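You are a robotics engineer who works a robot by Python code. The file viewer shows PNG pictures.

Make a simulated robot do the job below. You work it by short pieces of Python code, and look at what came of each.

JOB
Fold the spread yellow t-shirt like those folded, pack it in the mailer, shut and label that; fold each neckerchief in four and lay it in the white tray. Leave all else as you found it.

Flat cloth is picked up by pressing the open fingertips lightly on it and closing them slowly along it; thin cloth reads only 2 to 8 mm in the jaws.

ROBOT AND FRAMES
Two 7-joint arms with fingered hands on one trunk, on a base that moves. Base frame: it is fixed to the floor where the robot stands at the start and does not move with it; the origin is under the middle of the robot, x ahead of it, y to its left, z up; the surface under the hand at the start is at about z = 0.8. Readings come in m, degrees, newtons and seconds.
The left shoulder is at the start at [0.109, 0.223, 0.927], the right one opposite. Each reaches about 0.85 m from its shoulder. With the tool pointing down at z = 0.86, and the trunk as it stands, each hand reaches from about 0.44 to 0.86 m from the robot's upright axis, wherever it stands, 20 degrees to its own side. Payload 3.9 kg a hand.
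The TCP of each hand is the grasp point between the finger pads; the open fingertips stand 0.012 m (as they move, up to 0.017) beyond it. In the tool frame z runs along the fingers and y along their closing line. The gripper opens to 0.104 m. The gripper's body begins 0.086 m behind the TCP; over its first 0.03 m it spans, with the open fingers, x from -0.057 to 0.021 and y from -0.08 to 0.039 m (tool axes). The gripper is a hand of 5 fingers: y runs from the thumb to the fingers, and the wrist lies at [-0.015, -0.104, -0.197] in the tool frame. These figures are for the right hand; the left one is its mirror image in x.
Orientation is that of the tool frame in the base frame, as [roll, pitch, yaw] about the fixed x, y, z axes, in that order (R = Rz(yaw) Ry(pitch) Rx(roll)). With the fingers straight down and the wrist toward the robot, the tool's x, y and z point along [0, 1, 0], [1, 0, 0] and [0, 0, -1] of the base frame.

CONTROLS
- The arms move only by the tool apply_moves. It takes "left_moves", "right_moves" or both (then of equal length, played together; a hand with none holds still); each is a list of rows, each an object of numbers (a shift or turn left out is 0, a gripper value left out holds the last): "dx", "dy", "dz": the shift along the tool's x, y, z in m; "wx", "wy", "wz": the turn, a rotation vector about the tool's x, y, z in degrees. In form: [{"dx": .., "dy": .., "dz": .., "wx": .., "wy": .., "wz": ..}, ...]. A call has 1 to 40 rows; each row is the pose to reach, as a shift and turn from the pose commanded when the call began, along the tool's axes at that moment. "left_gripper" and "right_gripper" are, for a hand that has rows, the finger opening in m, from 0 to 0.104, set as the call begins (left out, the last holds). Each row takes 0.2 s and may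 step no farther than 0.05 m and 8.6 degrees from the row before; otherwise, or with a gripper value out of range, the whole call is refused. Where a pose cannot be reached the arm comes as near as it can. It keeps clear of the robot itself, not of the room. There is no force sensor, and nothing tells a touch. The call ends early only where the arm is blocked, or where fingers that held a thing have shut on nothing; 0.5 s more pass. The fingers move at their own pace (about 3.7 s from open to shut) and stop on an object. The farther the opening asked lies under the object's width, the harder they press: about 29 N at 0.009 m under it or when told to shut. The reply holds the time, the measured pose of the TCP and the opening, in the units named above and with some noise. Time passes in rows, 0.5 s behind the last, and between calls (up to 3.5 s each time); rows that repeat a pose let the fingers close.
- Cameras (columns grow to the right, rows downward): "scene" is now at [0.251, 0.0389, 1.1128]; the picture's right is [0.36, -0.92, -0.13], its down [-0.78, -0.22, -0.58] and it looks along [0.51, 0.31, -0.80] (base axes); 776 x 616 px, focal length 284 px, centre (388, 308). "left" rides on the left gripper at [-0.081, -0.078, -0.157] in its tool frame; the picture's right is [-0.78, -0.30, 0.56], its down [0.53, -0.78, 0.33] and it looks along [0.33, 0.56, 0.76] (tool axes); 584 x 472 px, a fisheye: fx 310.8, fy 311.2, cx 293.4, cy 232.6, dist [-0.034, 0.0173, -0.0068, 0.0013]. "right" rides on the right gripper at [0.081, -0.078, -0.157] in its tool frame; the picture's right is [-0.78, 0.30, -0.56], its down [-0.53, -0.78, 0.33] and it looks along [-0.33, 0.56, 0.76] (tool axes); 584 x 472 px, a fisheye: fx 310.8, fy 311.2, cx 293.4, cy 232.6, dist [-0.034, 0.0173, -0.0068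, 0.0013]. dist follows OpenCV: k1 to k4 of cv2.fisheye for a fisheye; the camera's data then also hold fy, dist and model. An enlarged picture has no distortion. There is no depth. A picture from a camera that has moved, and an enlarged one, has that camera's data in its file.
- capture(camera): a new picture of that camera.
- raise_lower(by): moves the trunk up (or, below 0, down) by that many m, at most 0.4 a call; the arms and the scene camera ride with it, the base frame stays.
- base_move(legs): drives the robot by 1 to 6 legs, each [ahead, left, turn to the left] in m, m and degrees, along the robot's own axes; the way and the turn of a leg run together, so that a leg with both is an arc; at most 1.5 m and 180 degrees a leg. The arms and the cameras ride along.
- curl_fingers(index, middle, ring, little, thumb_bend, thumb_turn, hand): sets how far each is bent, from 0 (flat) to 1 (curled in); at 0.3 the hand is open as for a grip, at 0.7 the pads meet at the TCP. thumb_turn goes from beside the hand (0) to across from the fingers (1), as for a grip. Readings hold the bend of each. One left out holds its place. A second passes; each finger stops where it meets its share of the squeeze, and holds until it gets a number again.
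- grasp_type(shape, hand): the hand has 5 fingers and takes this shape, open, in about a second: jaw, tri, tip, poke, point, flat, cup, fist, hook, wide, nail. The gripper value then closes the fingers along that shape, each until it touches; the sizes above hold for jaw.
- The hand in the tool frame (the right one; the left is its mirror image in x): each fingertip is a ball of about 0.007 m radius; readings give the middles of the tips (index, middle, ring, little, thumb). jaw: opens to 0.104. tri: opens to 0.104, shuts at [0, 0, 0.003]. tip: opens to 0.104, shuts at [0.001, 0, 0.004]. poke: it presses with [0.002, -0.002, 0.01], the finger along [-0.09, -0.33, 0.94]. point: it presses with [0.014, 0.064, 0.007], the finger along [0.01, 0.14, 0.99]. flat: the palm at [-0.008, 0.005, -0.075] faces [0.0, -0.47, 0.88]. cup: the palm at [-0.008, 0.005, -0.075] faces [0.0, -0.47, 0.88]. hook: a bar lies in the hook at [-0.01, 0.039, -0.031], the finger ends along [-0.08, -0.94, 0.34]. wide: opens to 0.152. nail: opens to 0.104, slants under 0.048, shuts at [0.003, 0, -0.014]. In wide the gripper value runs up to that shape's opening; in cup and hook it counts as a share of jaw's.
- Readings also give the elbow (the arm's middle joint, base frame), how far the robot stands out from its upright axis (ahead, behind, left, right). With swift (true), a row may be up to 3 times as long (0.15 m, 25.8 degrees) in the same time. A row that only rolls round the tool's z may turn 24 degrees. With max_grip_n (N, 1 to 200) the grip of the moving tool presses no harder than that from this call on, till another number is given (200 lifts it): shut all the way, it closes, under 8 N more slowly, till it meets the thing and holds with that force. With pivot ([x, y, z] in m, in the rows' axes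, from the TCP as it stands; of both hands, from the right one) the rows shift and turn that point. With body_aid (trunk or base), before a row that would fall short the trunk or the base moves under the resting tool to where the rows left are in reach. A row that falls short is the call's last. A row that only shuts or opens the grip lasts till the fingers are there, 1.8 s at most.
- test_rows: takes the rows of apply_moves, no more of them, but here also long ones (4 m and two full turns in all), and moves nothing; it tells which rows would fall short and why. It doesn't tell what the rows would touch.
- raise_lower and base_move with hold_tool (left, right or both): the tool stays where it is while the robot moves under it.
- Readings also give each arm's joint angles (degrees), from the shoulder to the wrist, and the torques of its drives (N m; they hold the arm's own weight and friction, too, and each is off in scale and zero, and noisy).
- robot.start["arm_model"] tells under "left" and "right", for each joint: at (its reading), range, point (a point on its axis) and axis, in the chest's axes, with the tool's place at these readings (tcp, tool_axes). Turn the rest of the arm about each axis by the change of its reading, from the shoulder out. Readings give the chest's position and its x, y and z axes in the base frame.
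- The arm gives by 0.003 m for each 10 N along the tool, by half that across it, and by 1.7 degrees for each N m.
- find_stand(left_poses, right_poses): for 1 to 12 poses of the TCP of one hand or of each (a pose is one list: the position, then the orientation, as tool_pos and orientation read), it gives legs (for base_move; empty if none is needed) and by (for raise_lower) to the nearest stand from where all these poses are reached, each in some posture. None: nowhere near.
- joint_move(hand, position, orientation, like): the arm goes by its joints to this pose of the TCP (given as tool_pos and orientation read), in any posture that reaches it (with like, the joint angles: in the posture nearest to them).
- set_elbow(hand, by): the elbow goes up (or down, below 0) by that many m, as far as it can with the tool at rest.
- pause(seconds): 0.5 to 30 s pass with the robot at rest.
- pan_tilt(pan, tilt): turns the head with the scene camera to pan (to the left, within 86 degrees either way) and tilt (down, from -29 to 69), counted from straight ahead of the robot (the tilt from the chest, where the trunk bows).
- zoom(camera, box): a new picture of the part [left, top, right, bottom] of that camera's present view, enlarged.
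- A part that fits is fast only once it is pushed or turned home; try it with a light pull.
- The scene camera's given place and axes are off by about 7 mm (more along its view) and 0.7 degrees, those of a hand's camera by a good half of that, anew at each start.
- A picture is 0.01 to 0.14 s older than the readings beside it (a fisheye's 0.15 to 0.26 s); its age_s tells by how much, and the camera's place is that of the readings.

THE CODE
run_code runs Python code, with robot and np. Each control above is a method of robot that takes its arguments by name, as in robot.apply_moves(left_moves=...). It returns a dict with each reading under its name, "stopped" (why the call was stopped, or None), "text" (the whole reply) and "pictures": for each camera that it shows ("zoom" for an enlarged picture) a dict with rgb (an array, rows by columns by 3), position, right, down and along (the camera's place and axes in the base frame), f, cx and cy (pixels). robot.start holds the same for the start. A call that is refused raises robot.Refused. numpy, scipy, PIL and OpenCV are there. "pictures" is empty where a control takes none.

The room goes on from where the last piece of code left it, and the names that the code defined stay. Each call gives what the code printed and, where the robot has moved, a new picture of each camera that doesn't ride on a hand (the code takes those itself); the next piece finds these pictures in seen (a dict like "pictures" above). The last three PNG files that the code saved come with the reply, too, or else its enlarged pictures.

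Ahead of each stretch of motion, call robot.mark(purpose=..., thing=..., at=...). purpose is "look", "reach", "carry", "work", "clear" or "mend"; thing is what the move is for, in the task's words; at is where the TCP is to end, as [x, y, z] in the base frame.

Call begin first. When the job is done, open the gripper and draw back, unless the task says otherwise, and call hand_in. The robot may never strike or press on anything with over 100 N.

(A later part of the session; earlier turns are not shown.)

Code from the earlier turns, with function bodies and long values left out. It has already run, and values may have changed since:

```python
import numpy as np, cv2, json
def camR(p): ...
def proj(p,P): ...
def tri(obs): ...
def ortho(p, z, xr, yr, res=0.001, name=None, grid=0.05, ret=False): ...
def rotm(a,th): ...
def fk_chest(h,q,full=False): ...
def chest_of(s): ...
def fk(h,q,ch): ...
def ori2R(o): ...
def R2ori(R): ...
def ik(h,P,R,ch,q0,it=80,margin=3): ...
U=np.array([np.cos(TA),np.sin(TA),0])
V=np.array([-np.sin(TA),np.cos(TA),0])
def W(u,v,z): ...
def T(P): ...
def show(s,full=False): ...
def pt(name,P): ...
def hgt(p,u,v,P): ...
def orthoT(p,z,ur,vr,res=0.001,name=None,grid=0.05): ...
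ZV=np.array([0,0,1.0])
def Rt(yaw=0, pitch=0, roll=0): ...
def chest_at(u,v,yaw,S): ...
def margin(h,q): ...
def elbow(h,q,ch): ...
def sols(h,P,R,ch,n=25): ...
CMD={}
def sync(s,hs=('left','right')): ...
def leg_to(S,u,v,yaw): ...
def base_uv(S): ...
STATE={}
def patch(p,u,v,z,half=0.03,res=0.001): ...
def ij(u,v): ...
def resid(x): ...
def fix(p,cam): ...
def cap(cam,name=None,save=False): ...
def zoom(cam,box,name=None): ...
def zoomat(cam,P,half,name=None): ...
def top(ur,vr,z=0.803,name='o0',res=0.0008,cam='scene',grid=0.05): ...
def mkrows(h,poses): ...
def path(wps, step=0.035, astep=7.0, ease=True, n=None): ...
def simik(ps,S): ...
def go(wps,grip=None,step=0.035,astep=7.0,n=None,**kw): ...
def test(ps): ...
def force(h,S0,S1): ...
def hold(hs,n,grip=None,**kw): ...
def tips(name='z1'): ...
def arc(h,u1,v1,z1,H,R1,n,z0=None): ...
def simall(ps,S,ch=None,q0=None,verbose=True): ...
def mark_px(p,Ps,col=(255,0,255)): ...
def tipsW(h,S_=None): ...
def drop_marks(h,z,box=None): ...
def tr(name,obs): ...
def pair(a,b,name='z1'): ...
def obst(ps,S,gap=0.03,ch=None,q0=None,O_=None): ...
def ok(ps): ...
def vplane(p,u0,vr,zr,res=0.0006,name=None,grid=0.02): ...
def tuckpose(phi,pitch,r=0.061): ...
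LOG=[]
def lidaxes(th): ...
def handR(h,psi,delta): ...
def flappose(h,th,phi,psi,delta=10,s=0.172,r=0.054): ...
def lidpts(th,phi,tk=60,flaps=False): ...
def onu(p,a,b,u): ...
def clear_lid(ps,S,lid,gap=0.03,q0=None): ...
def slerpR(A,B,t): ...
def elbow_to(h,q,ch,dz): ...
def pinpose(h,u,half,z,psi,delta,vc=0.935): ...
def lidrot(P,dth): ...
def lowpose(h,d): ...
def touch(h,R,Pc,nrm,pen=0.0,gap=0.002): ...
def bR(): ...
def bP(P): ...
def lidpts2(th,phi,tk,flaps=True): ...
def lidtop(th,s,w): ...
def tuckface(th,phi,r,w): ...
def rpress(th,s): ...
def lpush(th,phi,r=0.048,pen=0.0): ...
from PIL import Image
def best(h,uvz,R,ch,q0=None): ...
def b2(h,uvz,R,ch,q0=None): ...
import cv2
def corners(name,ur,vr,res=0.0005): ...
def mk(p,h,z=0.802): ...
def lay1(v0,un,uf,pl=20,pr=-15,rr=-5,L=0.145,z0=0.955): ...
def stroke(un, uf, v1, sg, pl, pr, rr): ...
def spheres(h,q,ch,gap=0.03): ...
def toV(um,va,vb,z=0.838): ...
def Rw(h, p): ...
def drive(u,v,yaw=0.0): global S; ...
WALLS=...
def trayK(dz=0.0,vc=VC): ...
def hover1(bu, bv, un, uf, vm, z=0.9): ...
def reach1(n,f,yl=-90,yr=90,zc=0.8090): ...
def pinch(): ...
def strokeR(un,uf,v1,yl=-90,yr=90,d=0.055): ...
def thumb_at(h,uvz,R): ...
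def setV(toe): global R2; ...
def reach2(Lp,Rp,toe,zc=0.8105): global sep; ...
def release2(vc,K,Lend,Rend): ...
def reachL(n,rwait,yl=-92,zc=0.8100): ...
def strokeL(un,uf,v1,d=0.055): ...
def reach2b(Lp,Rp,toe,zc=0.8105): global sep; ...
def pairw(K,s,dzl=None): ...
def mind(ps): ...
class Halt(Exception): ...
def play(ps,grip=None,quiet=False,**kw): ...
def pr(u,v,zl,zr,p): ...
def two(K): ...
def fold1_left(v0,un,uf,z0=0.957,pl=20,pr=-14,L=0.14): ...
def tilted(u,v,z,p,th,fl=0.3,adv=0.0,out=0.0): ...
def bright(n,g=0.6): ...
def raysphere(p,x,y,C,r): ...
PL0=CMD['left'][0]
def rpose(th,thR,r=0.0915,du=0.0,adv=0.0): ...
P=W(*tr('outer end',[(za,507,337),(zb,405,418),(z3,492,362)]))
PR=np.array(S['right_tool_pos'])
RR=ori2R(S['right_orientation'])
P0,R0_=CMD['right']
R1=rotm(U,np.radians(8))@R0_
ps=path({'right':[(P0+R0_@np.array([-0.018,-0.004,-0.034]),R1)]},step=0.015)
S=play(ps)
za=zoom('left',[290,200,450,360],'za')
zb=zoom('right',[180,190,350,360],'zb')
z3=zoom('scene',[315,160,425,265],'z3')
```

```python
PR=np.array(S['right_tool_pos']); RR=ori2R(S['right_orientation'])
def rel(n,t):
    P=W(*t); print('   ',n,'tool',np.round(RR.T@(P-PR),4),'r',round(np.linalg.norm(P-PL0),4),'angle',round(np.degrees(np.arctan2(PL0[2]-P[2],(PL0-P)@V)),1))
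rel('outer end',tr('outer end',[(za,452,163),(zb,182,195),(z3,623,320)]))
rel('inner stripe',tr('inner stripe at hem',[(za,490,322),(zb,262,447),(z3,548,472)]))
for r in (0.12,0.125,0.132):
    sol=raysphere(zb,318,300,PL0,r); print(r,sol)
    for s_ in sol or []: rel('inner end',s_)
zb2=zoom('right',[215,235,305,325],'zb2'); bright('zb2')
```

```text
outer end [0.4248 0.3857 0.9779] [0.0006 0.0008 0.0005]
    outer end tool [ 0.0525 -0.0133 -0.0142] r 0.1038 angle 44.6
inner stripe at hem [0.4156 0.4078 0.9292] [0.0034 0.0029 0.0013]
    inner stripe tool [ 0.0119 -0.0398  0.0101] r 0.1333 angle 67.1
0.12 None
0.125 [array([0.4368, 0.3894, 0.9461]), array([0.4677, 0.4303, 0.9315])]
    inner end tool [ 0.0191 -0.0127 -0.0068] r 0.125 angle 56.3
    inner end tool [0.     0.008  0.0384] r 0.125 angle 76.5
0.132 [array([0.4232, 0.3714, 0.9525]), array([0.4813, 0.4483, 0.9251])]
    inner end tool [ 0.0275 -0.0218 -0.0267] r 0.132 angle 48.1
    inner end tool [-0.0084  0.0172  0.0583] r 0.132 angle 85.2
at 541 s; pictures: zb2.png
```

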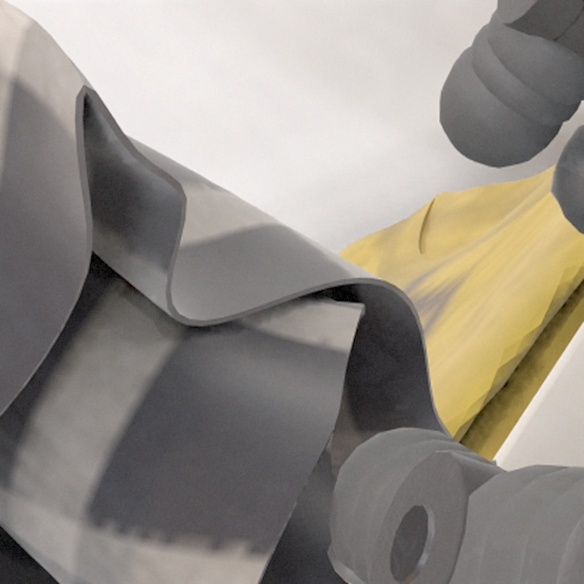

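```python
zbA=zb2; R1=CMD['right'][1]
print('axes',[np.round([R1[:,k]@U,R1[:,k]@V,R1[2,k]],2) for k in range(3)])
G=np.array([0.438,0.419,0.933]); print(np.linalg.norm(W(*G)-PL0))
R2_=rotm(U,np.radians(6))@R1
ps=path({'right':[(W(*G)-R2_[:,2]*0.024+R2_[:,0]*(-0.004),R2_)]},step=0.01)
simall(ps,S); print(np.round(T(ps['right'][-1][0]),4))
robot.mark(purpose='mend',thing='black neckerchief',at=ps['right'][-1][0].tolist())
S=play(ps,{'right':0.058})
za=zoom('left',[290,200,450,360],'za'); zb=zoom('right',[200,205,350,355],'zb'); z3=zoom('scene',[315,160,425,265],'z3')
for n in ('za','zb','z3'): bright(n)
print(T(S['right_elbow']),np.round(T(tipsW('right')),4))
```

```text
axes [array([-0.32,  0.11,  0.94]), array([ 0.94, -0.09,  0.33]), array([ 0.12,  0.99, -0.08])]
0.12359192202434703
n 3 margin {'right': 48} err {'right': np.float64(0.0002)} dist (np.float64(0.102), 0, (np.int64(0), np.int64(0))) {'right': [47.0, 36.0, -54.0, 96.0, 37.0, 9.0, 91.0]}
[0.4364 0.3951 0.9285]
right uvz [0.4362 0.3953 0.9293] err mm [-0.1  0.2  0.8] gap 0.0558 q [ 47.  37. -54.  96.  37.   9.  91.]
[0.09288906 0.00953275 0.87      ] [[0.4677 0.3949 0.9457]
 [0.4729 0.3949 0.9309]
 [0.4799 0.3911 0.9161]
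 [0.4851 0.3782 0.9004]
 [0.4026 0.4028 0.9176]]
at 542 s; pictures: scene, za.png, zb.png, z3.png
```

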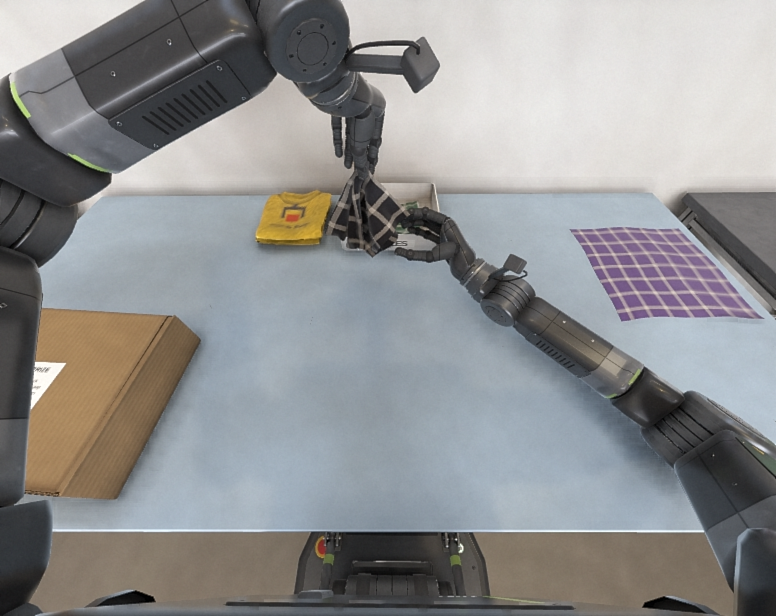

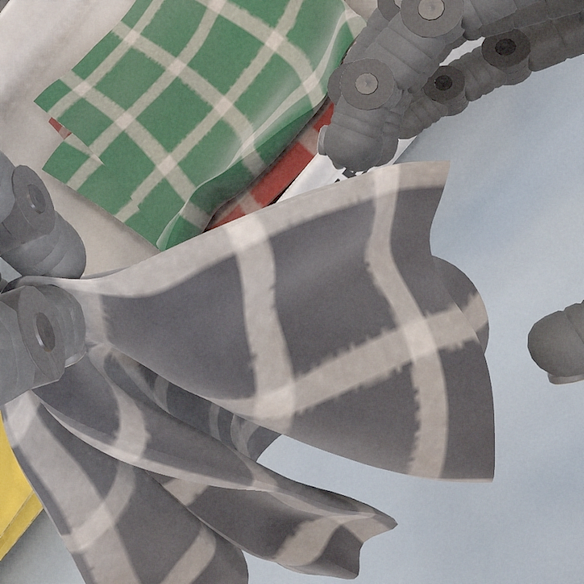

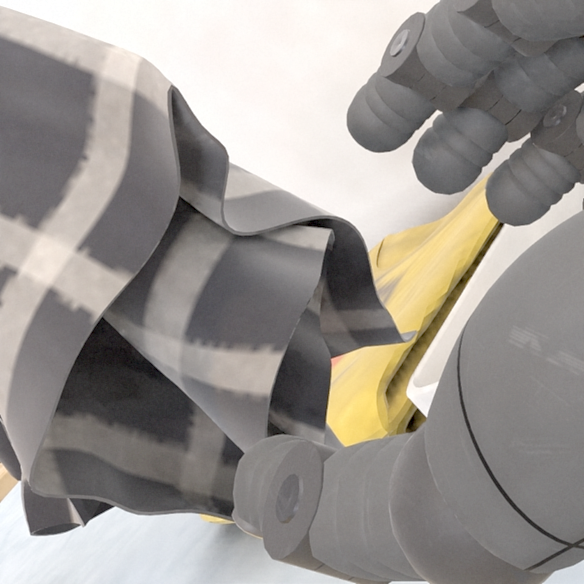

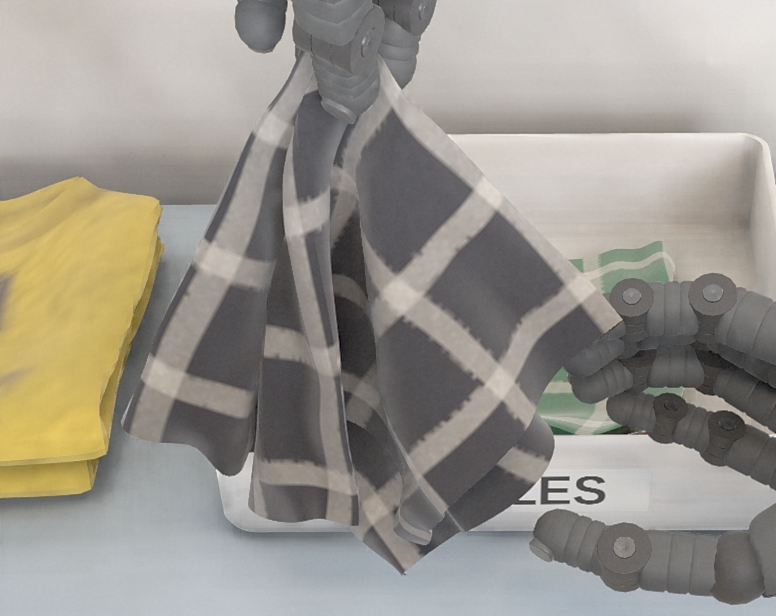

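```python
PR=np.array(S['right_tool_pos']); RR=ori2R(S['right_orientation'])
rel('outer end',tr('outer end',[(zbA,86,87),(zb,174,87)]))
rel('outer end',tr('outer end 3v',[(za,449,161),(zb,174,87),(z3,620,323)]))
rel('inner end',tr('inner end',[(zbA,362,305),(zb,332,230)]))
rel('inner stripe',tr('inner stripe',[(zbA,268,545),(zb,278,372)]))
rel('inner stripe',tr('inner stripe 3v',[(za,488,310),(zb,278,372),(z3,548,466)]))
rel('outer far kink',tr('outer far kink',[(zbA,180,318),(zb,235,232)]))
c,r=spheres('right',np.array(S['right_joint angles']),chest_of(S),0.058); c=T(c); print(np.round(np.c_[c,r,c[:,2]-r-0.8],3))
```

```text
outer end [0.4283 0.3889 0.9784] [0.0002 0.0002]
    outer end tool [ 0.049   0.0089 -0.0059] r 0.1008 angle 45.7
outer end 3v [0.4254 0.3861 0.9774] [0.0002 0.0011 0.0012]
    outer end tool [ 0.0489  0.0062 -0.009 ] r 0.1038 angle 45.0
inner end [0.4616 0.4222 0.9338] [0.0002 0.0002]
    inner end tool [-0.0036  0.022   0.0298] r 0.1237 angle 72.5
inner stripe [0.4422 0.4417 0.918 ] [0.0015 0.0015]
    inner stripe tool [-0.0122 -0.0036  0.0464] r 0.1331 angle 82.6
inner stripe 3v [0.4166 0.4071 0.9296] [0.0017 0.001  0.0008]
    inner stripe tool [ 0.0066 -0.0198  0.0093] r 0.1331 angle 66.8
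outer far kink [0.4401 0.4193 0.9497] [0.0002 0.0002]
    outer far kink tool [0.0183 0.0072 0.0248] r 0.1078 angle 68.5
[[ 4.680e-01  3.920e-01  9.470e-01  8.000e-03  1.390e-01]
 [ 4.730e-01  3.920e-01  9.310e-01  8.000e-03  1.230e-01]
 [ 4.780e-01  3.890e-01  9.150e-01  8.000e-03  1.070e-01]
 [ 4.810e-01  3.740e-01  9.000e-01  8.000e-03  9.200e-02]
 [ 4.020e-01  4.010e-01  9.180e-01  8.000e-03  1.100e-01]
 [ 3.870e-01  3.700e-01  9.140e-01  1.200e-02  1.020e-01]
 [ 3.810e-01  3.350e-01  9.120e-01  1.800e-02  9.400e-02]
 [ 4.650e-01  3.540e-01  9.450e-01  1.100e-02  1.340e-01]
 [ 4.810e-01  3.490e-01  8.980e-01  1.100e-02  8.700e-02]
 [ 4.730e-01  3.540e-01  9.220e-01  1.100e-02  1.110e-01]
 [ 4.480e-01  3.110e-01  9.400e-01  1.800e-02  1.220e-01]
 [ 4.620e-01  3.110e-01  8.970e-01  1.800e-02  7.900e-02]
 [ 4.180e-01  2.850e-01  9.070e-01  3.600e-02  7.100e-02]
 [ 3.800e-01  3.000e-01  9.010e-01  2.800e-02  7.300e-02]
 [ 3.760e-01  2.560e-01  8.950e-01  4.000e-02  5.500e-02]
 [ 3.090e-01  2.400e-01  9.780e-01  2.800e-02  1.500e-01]
 [ 3.150e-01  2.260e-01  9.380e-01  1.500e-02  1.230e-01]
 [ 3.190e-01  2.100e-01  8.760e-01  5.500e-02  2.100e-02]
 [ 3.550e-01  2.500e-01  8.880e-01  4.000e-02  4.800e-02]
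 [ 2.850e-01  1.800e-01  8.750e-01  4.500e-02  3.000e-02]
 [ 2.530e-01  1.510e-01  8.740e-01  4.500e-02  2.900e-02]
 [ 2.210e-01  1.220e-01  8.730e-01  4.500e-02  2.800e-02]
 [ 1.900e-01  9.300e-02  8.720e-01  4.500e-02  2.700e-02]
 [ 1.580e-01  6.500e-02  8.710e-01  4.500e-02  2.600e-02]
 [ 1.260e-01  3.600e-02  8.700e-01  4.500e-02  2.500e-02]
 [ 9.400e-02  7.000e-03  8.690e-01  4.500e-02  2.400e-02]
 [ 6.700e-02  3.400e-02  8.990e-01  5.000e-02  4.900e-02]
 [ 3.400e-02  6.800e-02  9.370e-01  5.000e-02  8.700e-02]
 [ 1.000e-03  1.010e-01  9.750e-01  5.000e-02  1.250e-01]
 [-3.200e-02  1.340e-01  1.012e+00  5.000e-02  1.620e-01]]
at 542 s; pictures: none, as the robot has not moved
```

```python
P0,R0_=CMD['right']
tgt=np.array([-0.0005,0.004,0.033]); print(np.linalg.norm(P0+R0_@(tgt+[0.003,0,0.003])-PL0))
ps={'right':[(P0+R0_@(tgt*f),R0_) for f in (0.3,0.7,1.0)]}
robot.mark(purpose='mend',thing='black neckerchief',at=ps['right'][-1][0].tolist())
S=play(ps)
za=zoom('left',[290,200,450,360],'za'); zb=zoom('right',[220,205,370,355],'zb'); z3=zoom('scene',[315,160,425,265],'z3')
for n in ('za','zb','z3'): bright(n)
print(T(S['right_elbow']),np.round(T(tipsW('right')),4))
```

```text
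0.12026610220124337
!! stopped in row 3 (right hand): the arm was blocked; the commanded pose is now the measured one  [190.0, -360.0]
trunk travel left (down, up): [-0.197, 0.194]
robot x, y, heading: [0.1332, 0.3904, 8.4]
stands out: [0.65, 0.42, 0.42, 0.47]
chest position: [0.1434, 0.3924, 1.0791]
chest axes: [[0.9798, 0.1447, -0.1381], [-0.1462, 0.9893, -0.0007], [0.1365, 0.0208, 0.9904]]
head pan, tilt: [0.1, 45.0]
stopped in row 3 (right hand): the arm was blocked; the commanded pose is now the measured one
right uvz [0.4433 0.4119 0.9309] err mm [0. 0. 0.] gap 0.0558 q [ 48.  34. -54.  94.  37.   8.  90.]
Traceback (most recent call last):
  File "code254", line 6, in <module>
    S=play(ps)
  File "code193", line 5, in play
    if s['stopped']: raise Halt(s['stopped'])
                     ^^^^^^^^^^^^^^^^^^^^^^^^
Halt: stopped in row 3 (right hand): the arm was blocked; the commanded pose is now the measured one
at 544 s; pictures: scene
```

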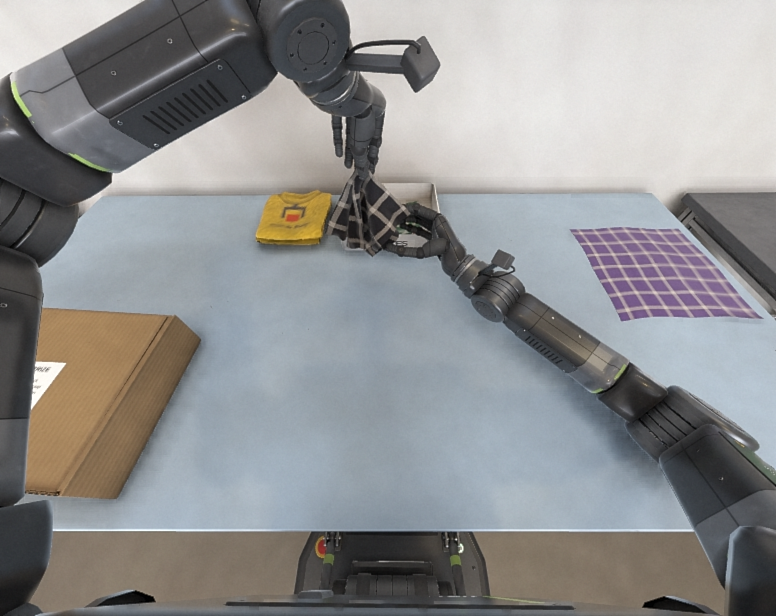

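```python
Sprev=S; Sb=LOG[-1]
print(T(Sprev['right_elbow']),T(Sb['right_elbow']))
print(Sprev['right_joint torques'],Sb['right_joint torques'],LOG[-3]['right_joint torques'])
S=Sb; print(T(CMD['right'][0]),T(CMD['left'][0]),T(S['left_tool_pos']))
zoom('scene',[560,340,776,616],'z3')
zb=zoom('right',[220,205,370,355],'zb'); bright('zb')
```

```text
[0.10200521 0.02334925 0.866     ] [0.10200521 0.02334925 0.866     ]
[11.77, -0.93, 5.14, 5.25, -0.13, 1.12, -0.02] [11.77, -0.93, 5.14, 5.25, -0.13, 1.12, -0.02] [12.57, -0.01, 5.87, 3.89, -0.08, 1.17, 0.02]
[0.44332106 0.41185658 0.9309    ] [0.44      0.4587739 1.05     ] [0.44064612 0.45945799 1.0497    ]
at 544 s; pictures: z3.png, zb.png
```

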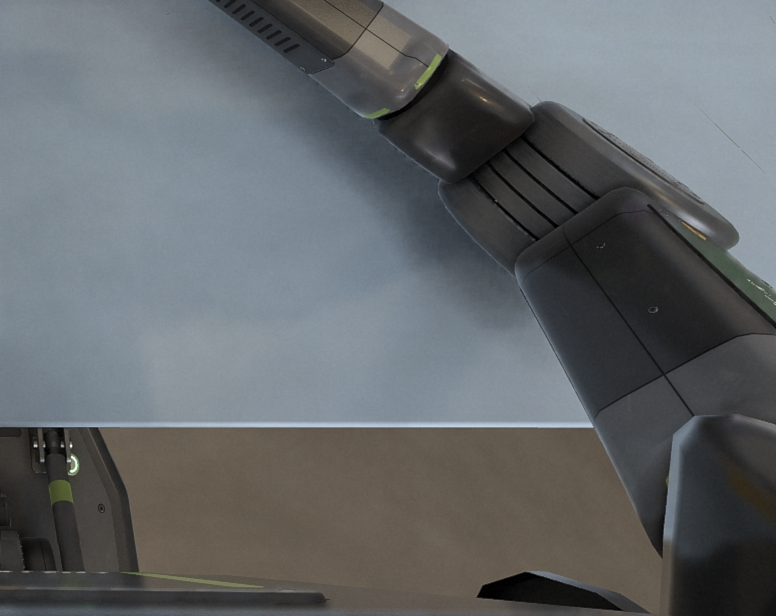

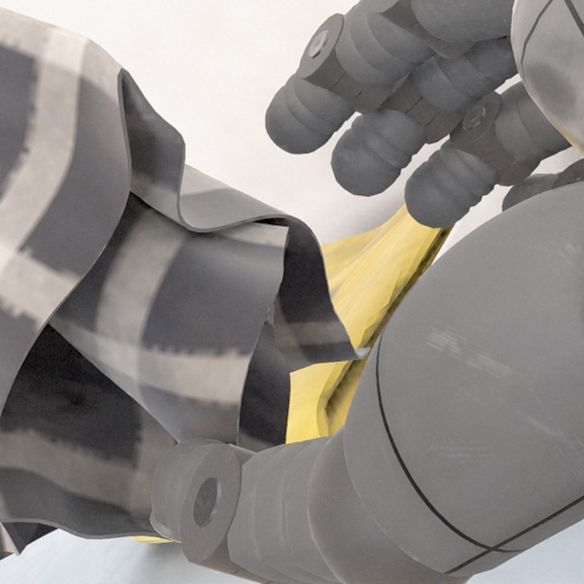

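```python
robot.mark(purpose='mend',thing='black neckerchief',at=CMD['right'][0].tolist())
S=robot.set_elbow(hand='right',by=0.09); print(S['stopped'],T(S['right_elbow']),np.round(S['right_joint angles']),T(S['right_tool_pos']),T(S['left_tool_pos']),S['chest position'])
sync(S,('right',))
zbB=zb
za=zoom('left',[290,200,450,360],'za'); zb=zoom('right',[220,205,370,355],'zb'); z3=zoom('scene',[315,160,425,265],'z3')
for n in ('za','zb','z3'): bright(n)
```

```text
None [ 0.14726573 -0.00557281  0.958     ] [ 71.  40. -88.  94.  88.  28.  56.] [0.44263651 0.41064357 0.9313    ] [0.44029885 0.45779084 1.051     ] [0.1442, 0.3911, 1.0802]
at 545 s; pictures: scene, za.png, zb.png, z3.png
```

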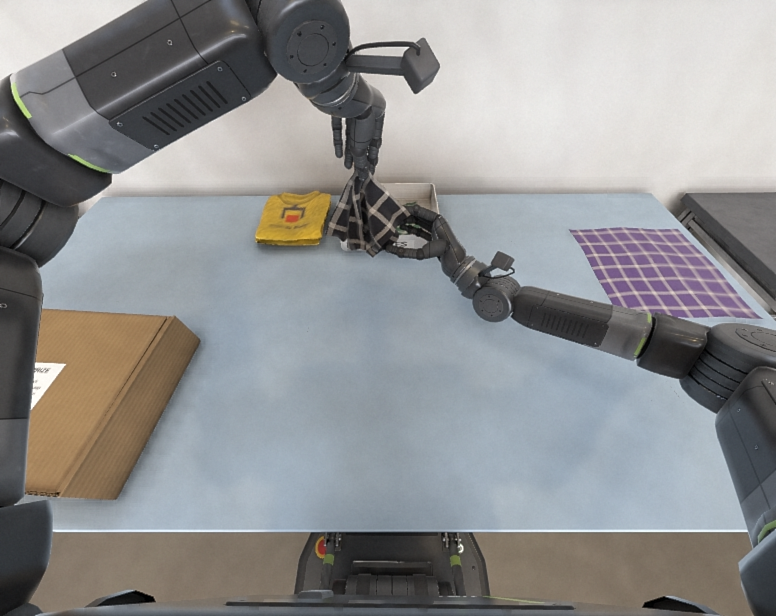

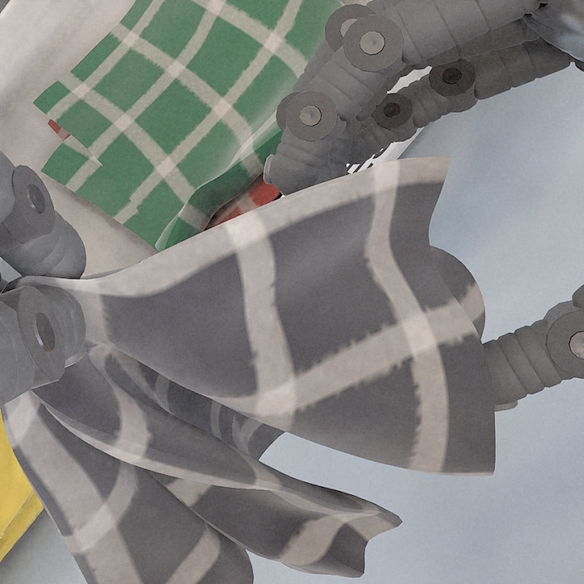

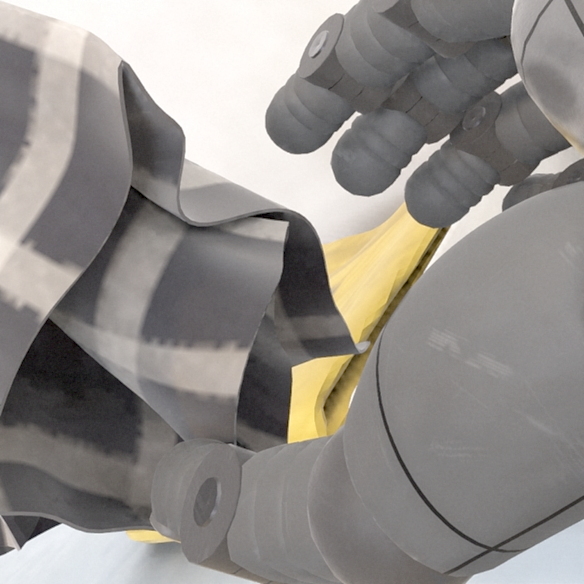

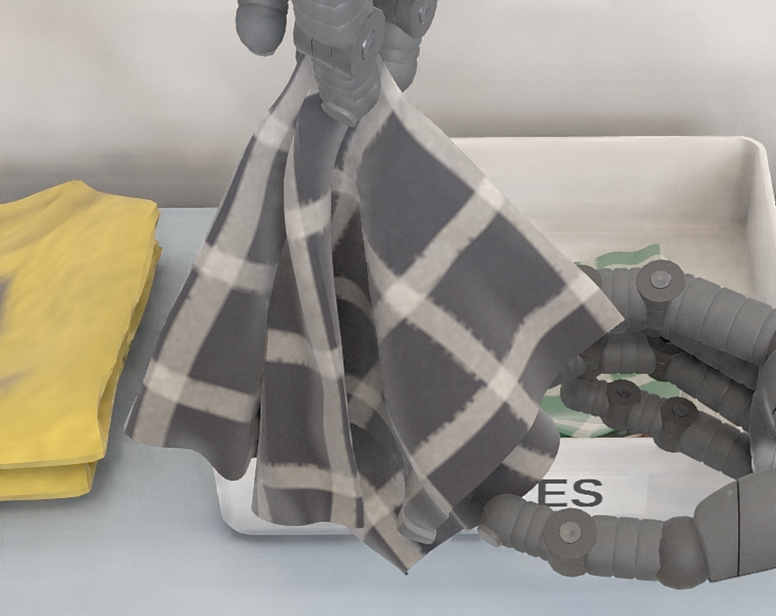

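```python
PR=np.array(S['right_tool_pos']); RR=ori2R(S['right_orientation'])
rel('inner end',tr('inner end',[(zbA,362,305),(zb,288,222)]))
rel('inner stripe',tr('inner stripe',[(zbA,268,545),(zb,244,375)]))
rel('inner stripe',tr('inner stripe scene',[(z3,552,468),(zb,244,375)]))
rel('inner stripe',tr('inner stripe left',[(za,482,300),(zb,244,375)]))
rel('inner stripe',tr('left+scene',[(za,482,300),(z3,552,468)]))
rel('outer stripe',tr('outer stripe',[(za,465,318),(zb,58,302),(z3,538,420)]))
rel('outer far kink',tr('outer far kink',[(zbA,180,318),(zb,190,222)]))
rel('outer end',tr('outer end 3v',[(za,448,157),(zb,123,62),(z3,623,322)]))
im=np.ascontiguousarray(zb['rgb']).copy()
for z in (0,0.01,0.02,0.03,0.04):
    a=proj(zb,np.array([PR+RR@np.array([0.003,0,z])]))[0]; cv2.circle(im,(int(a[0]),int(a[1])),4,(0,255,0),-1)
Image.fromarray(im).save('z1.png'); bright('z1')
```

```text
inner end [0.4519 0.4092 0.9384] [0. 0.]
    inner end tool [ 0.0037  0.0112 -0.0001] r 0.1227 angle 66.0
inner stripe [0.4385 0.4326 0.9205] [0.0003 0.0003]
    inner stripe tool [-0.0087 -0.0101  0.021 ] r 0.1322 angle 78.6
inner stripe scene [0.4183 0.4043 0.9297] [0.0003 0.0003]
    inner stripe tool [ 0.0064 -0.0225 -0.0093] r 0.1338 angle 65.6
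inner stripe left [0.4185 0.4056 0.9294] [0.0008 0.0008]
    inner stripe tool [ 0.006  -0.0226 -0.008 ] r 0.1335 angle 66.2
left+scene [0.4173 0.4052 0.9303] [0.0008 0.0008]
    inner stripe tool [ 0.0072 -0.0234 -0.0085] r 0.1331 angle 65.9
outer stripe [0.4064 0.4099 0.9585] [0.0009 0.0004 0.0012]
    outer stripe tool [ 0.0375 -0.0251 -0.0043] r 0.109 angle 61.9
outer far kink [0.431  0.4048 0.9533] [0.0005 0.0005]
    outer far kink tool [ 0.0245 -0.003  -0.0066] r 0.1111 angle 60.8
outer end 3v [0.425  0.3845 0.979 ] [0.0003 0.0009 0.0011]
    outer end tool [ 0.0505  0.0023 -0.0267] r 0.1038 angle 43.7
at 545 s; pictures: z1.png
```

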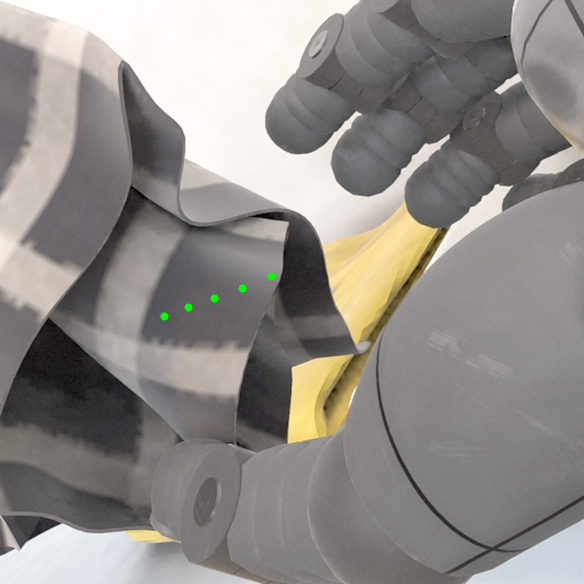

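```python
P0,R0_=CMD['right']
tgt=np.array([0.003,-0.003,0.012]); print(np.linalg.norm(P0+R0_@(tgt+[0.003,0,0.003])-PL0))
ps={'right':[(P0+R0_@(tgt*f),R0_) for f in (0.5,1.0)]}
robot.mark(purpose='mend',thing='black neckerchief',at=ps['right'][-1][0].tolist())
S=play(ps,{'right':0.03})
za=zoom('left',[290,200,450,360],'za'); zb=zoom('right',[220,205,370,355],'zb'); z3=zoom('scene',[315,160,425,265],'z3')
for n in ('za','zb','z3'): bright(n)
print(T(S['right_elbow']))
```

```text
0.11820012660063264
right uvz [0.4402 0.4234 0.9336] err mm [-0.1  0.5  0.1] gap 0.0341 q [ 70.  39. -87.  95.  91.  27.  52.]
[0.14927758 0.00120602 0.953     ]
at 547 s; pictures: scene, za.png, zb.png, z3.png
```

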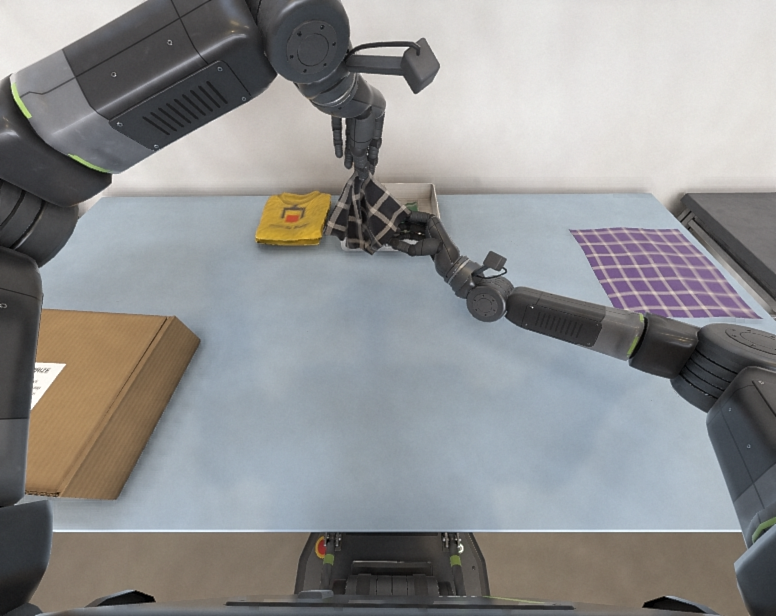

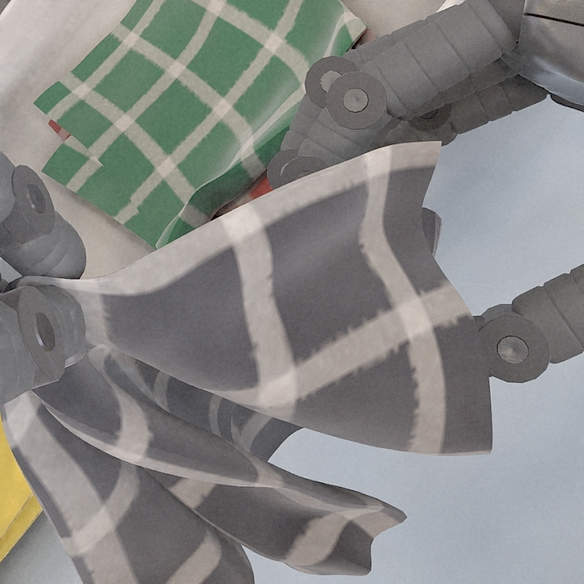

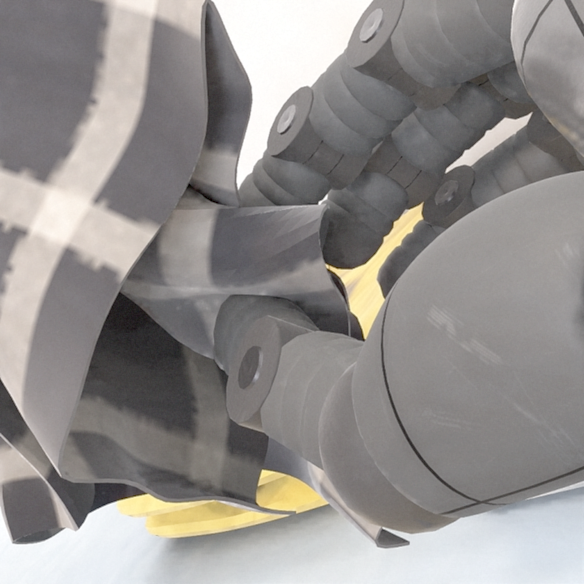

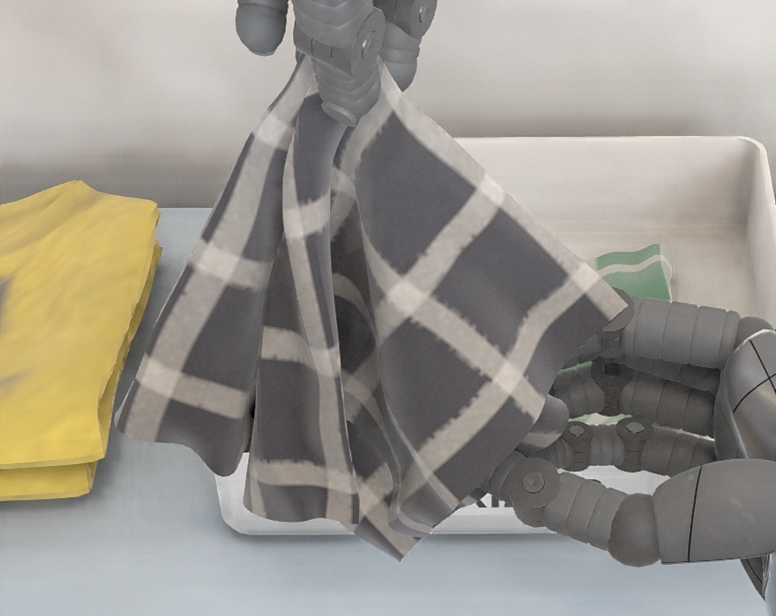

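```python
robot.mark(purpose='mend',thing='black neckerchief',at=CMD['right'][0].tolist())
S=hold(['right'],1,{'right':0.0},max_grip_n=12)
za=zoom('left',[290,200,450,360],'za'); zb=zoom('right',[220,205,370,355],'zb'); z3=zoom('scene',[315,160,425,265],'z3')
for n in ('za','zb','z3'): bright(n)
```

```text
right uvz [0.4403 0.4232 0.9335] err mm [ 0.   0.3 -0. ] gap 0.0136 q [ 70.  39. -87.  95.  91.  27.  52.]
at 549 s; pictures: scene, za.png, zb.png, z3.png
```

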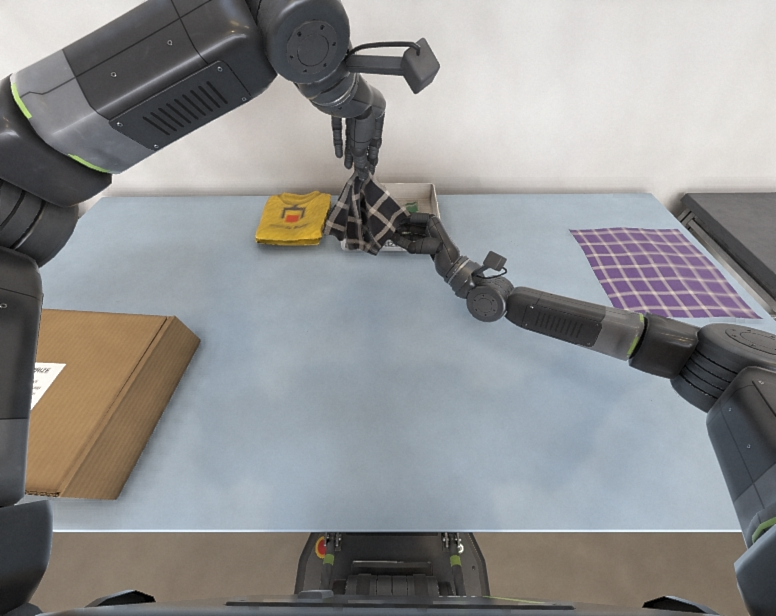

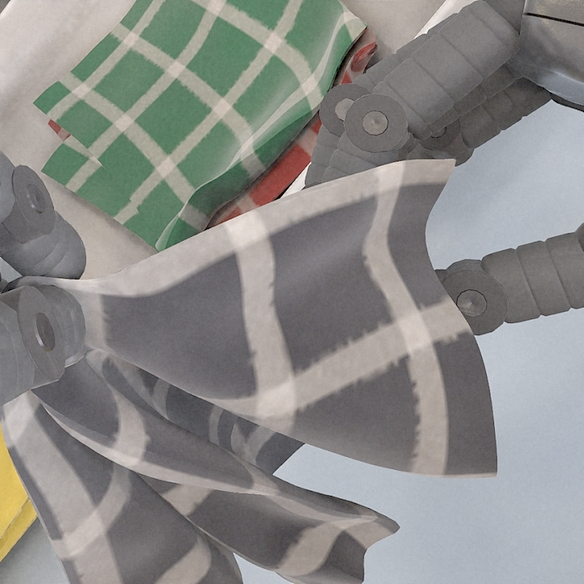

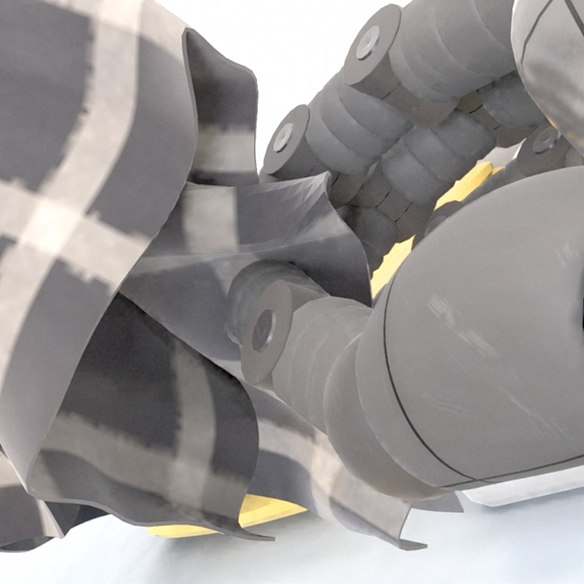

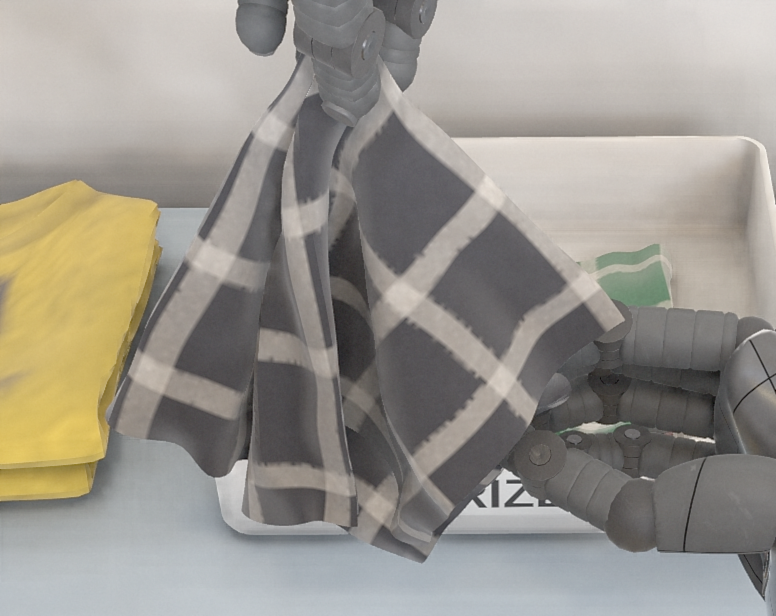

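```python
p=cap('right','hr'); print(STATE['hr']['right_finger_gap'],STATE['hr']['clock'],STATE['hr']['right_fingertips'])
zb=zoom('right',[250,215,350,315],'zb'); bright('zb')
```

```text
Traceback (most recent call last):
  File "code260", line 2, in <module>
    p=cap('right','hr'); print(STATE['hr']['right_finger_gap'],STATE['hr']['clock'],STATE['hr']['right_fingertips'])
                               ~~~~~~~~~~~^^^^^^^^^^^^^^^^^^^^
KeyError: 'right_finger_gap'
at 549 s; pictures: none, as the robot has not moved
```

```python
print(STATE['hr'].keys(), S['right_fingertips'])
zb=zoom('right',[250,215,350,315],'zb'); bright('zb')
im=np.ascontiguousarray(zb['rgb']).copy()
for P in tipsW('right')[[0,1,4]]:
    a=proj(zb,np.array([P]))[0]; cv2.circle(im,(int(a[0]),int(a[1])),5,(0,255,0),-1)
Image.fromarray(im).save('z1.png'); bright('z1')
```

```text
dict_keys(['stopped', 'text', 'taken']) [[0.0059, 0.0107, 0.0028], [-0.0107, 0.0116, 0.0035], [-0.0262, 0.0093, -0.0001], [-0.0435, 0.0122, -0.0126], [0.0009, -0.0039, 0.0006]]
at 549 s; pictures: zb.png, z1.png
```

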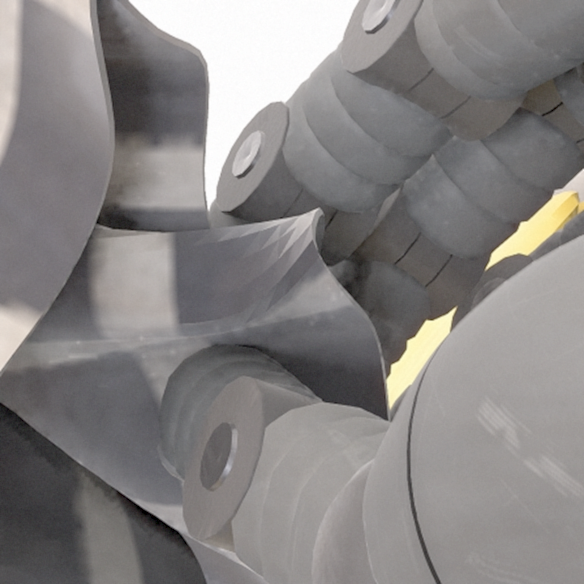

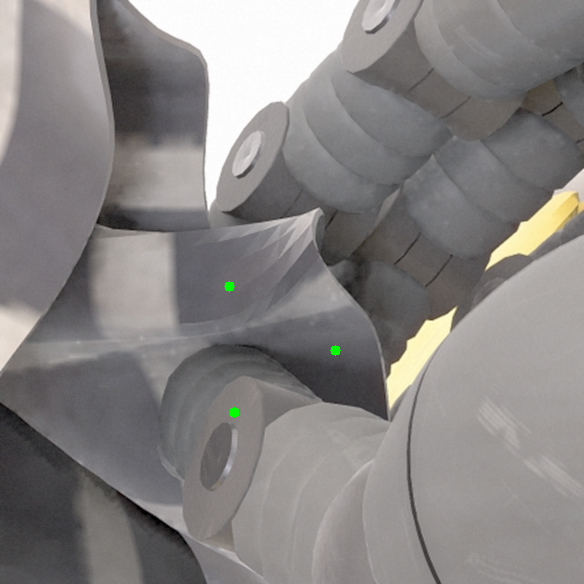

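```python
r_=0.1205; PRc,RRc=CMD['right']; PLc,RLc=CMD['left']
d0=PRc-PLc; th0=np.degrees(np.arctan2(-d0[2],-(d0@V))); print(th0,np.linalg.norm(d0))
wl=[];wr=[]
for f in (0.25,0.5,0.75,1.0):
    th=th0+(5-th0)*f; PLk=W(0.44+0.03*f,0.4588+0.016*f,1.05-0.005*f)
    wl.append((PLk,rotm(U,np.radians(15.6*(1-f)))@Rw('left',7+4*f)))
    wr.append((PLk+r_*(-V*np.cos(np.radians(th))-ZV*np.sin(np.radians(th))),rotm(U,np.radians(80*(1-f)+6*f))@Rw('right',7+4*f)))
ps=path({'left':wl,'right':wr},step=0.02,astep=6)
print(np.round([np.linalg.norm(a[0]-b[0]) for a,b in zip(ps['left'],ps['right'])],4))
simall(ps,S); print(mind(ps).min()); obst(ps,S,0.0,O_=WALLS)
if ok(ps):
    robot.mark(purpose='mend',thing='black neckerchief',at=ps['right'][-1][0].tolist())
    S=play(ps)
    za=zoom('left',[250,130,530,410],'za'); zb=zoom('right',[50,130,330,410],'zb'); z3=zoom('scene',[315,140,465,280],'z3')
    for n in ('za','zb','z3'): bright(n)
    print(T(S['left_elbow']),T(S['right_elbow']))
```

```text
72.90905226096261 0.1218640088306094
[0.1215 0.121  0.1206 0.1205 0.1205 0.1205 0.1205 0.1206 0.1208 0.1206
 0.1201 0.1201 0.1204 0.1205]
n 14 margin {'left': 33, 'right': 3} err {'left': np.float64(0.0001), 'right': np.float64(0.0472)} dist (np.float64(0.073), 13, (np.int64(15), np.int64(15))) {'left': [102.0, 34.0, -72.0, 95.0, 65.0, -68.0, 48.0], 'right': [144.0, 23.0, -144.0, 89.0, 161.0, -13.0, -4.0]}
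0.073
left {}
right {}
left uvz [0.4699 0.4736 1.0462] err mm [-0.1 -1.2  1.2] gap 0.0 q [102.  34. -72.  95.  65. -69.  48.]
right uvz [0.4705 0.3551 1.0346] err mm [0.5 0.3 0.1] gap 0.0081 q [ 87.  30. -53.  97.  56. -74.  44.]
[0.19378104 0.80229867 1.104     ] [0.19923321 0.03830635 1.033     ]
at 554 s; pictures: scene, za.png, zb.png, z3.png
```

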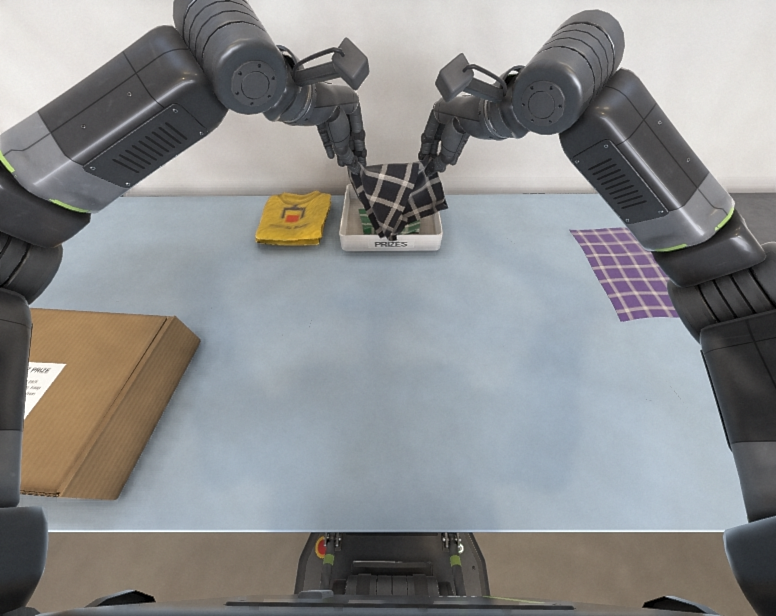

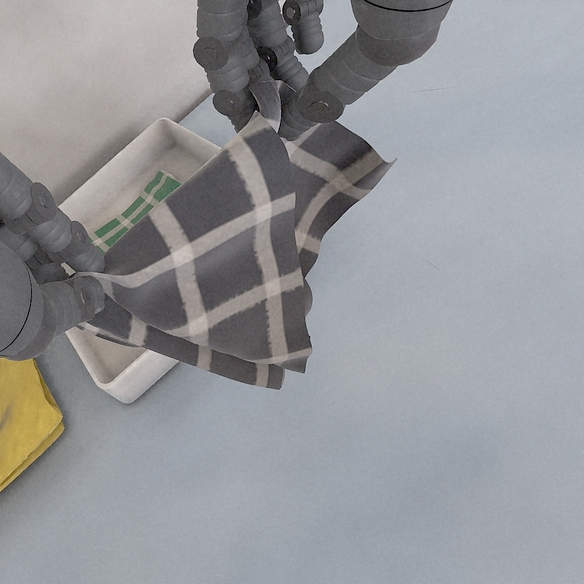

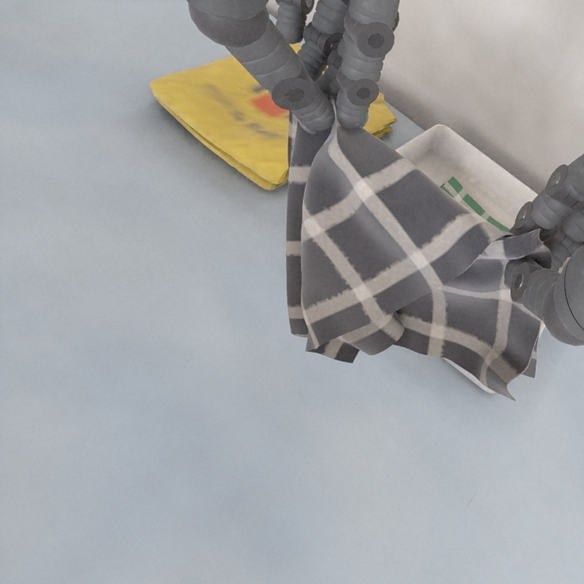

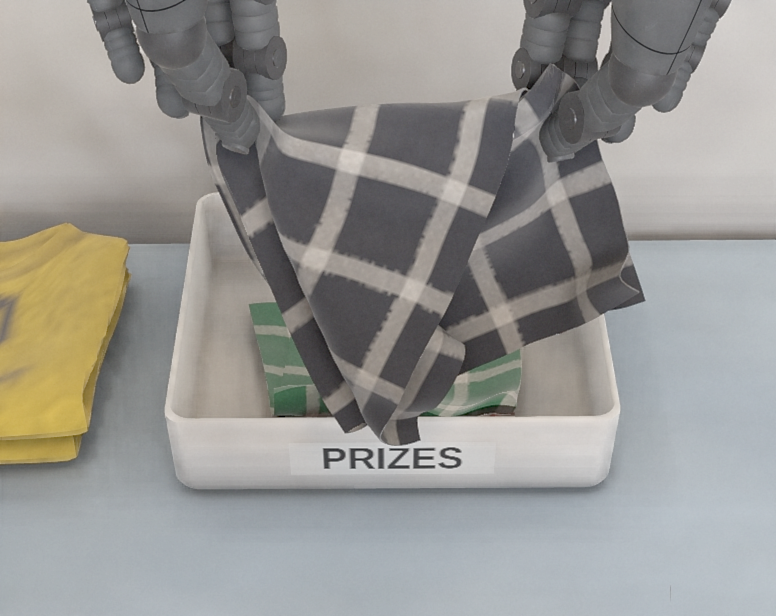

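```python
PLc,RLc=CMD['left']; PRc,RRc=CMD['right']
d=W(0.39,0.355,1.135)-PRc
ps=path({'left':[(PLc+d,RLc)],'right':[(PRc+d,RRc)]},step=0.03)
simall(ps,S); print(ok(ps))
```

```text
n 6 margin {'left': 33, 'right': 26} err {'left': np.float64(0.0002), 'right': np.float64(0.0003)} dist (np.float64(0.037), 0, (np.int64(15), np.int64(15))) {'left': [114.0, 35.0, -66.0, 103.0, 75.0, -82.0, 53.0], 'right': [98.0, 31.0, -48.0, 106.0, 65.0, -89.0, 52.0]}
True
at 554 s; pictures: scene
```

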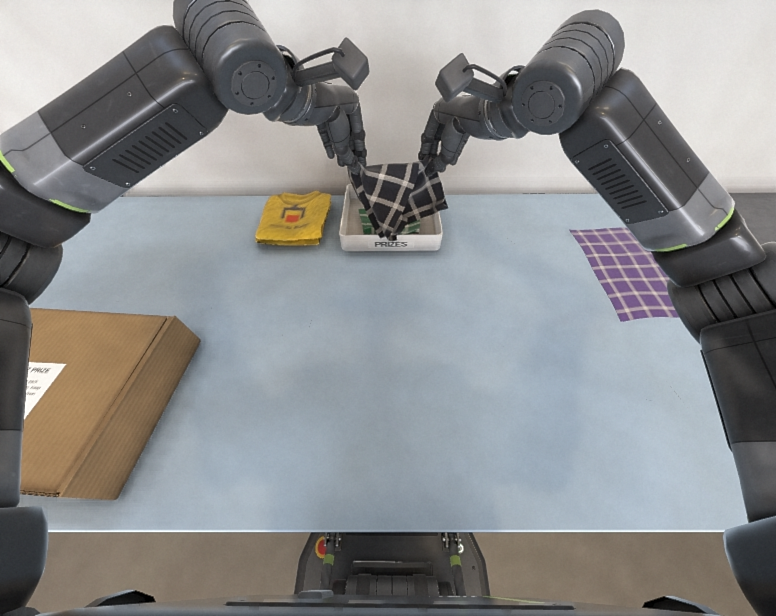

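```python
def arcpose(PL,th,roll,du=0.0,p=9,r=0.119):
    d=-V*np.cos(np.radians(th))-ZV*np.sin(np.radians(th))
    return (PL+np.sqrt(r*r-du*du)*d+du*U,rotm(U,np.radians(roll))@Rw('right',p))
wl=[];wr=[]
for f in (0.33,0.66,1.0):
    PLk=W(0.47-0.02*f,0.4748,1.045+0.085*f)
    wl.append((PLk,Rw('left',11))); wr.append(arcpose(PLk,5+63*f,6+54*f,du=-0.012*f,p=11))
ps=path({'left':wl,'right':wr},step=0.022,astep=6.5)
print(np.round([np.linalg.norm(a[0]-b[0]) for a,b in zip(ps['left'],ps['right'])],4))
simall(ps,S); print(mind(ps).min()); obst(ps,S,0.0,O_={**WALLS,'table':[[0,0.8],[-0.35,1.3],[0.7,0.83]]})
if ok(ps):
    robot.mark(purpose='mend',thing='black neckerchief',at=ps['right'][-1][0].tolist())
    S=play(ps)
    za=zoom('left',[270,170,490,390],'za'); zb=zoom('right',[140,150,360,370],'zb'); z3=zoom('scene',[290,90,440,240],'z3')
    for n in ('za','zb','z3'): bright(n)
    print(T(S['left_elbow']),T(S['right_elbow']))
```

```text
[0.12   0.1193 0.119  0.119  0.1189 0.119  0.119  0.1189 0.1189 0.119 ]
n 10 margin {'left': 39, 'right': 36} err {'left': np.float64(0.0001), 'right': np.float64(0.0)} dist (np.float64(0.046), 0, (np.int64(15), np.int64(15))) {'left': [111.0, 32.0, -68.0, 92.0, 72.0, -76.0, 45.0], 'right': [52.0, 26.0, -37.0, 108.0, 43.0, -35.0, 70.0]}
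0.046
left {}
right {'table': (-0.003, 9, 25)}
left uvz [0.4505 0.4738 1.1308] err mm [ 0.5 -1.   0.8] gap 0.0 q [111.  31. -68.  91.  72. -76.  46.]
right uvz [0.439  0.4315 1.0196] err mm [ 1.   1.  -0.6] gap 0.0053 q [ 53.  26. -37. 108.  43. -36.  70.]
[0.19217412 0.79141668 1.15      ] [0.13426672 0.05699736 0.874     ]
at 558 s; pictures: scene, za.png, zb.png, z3.png
```

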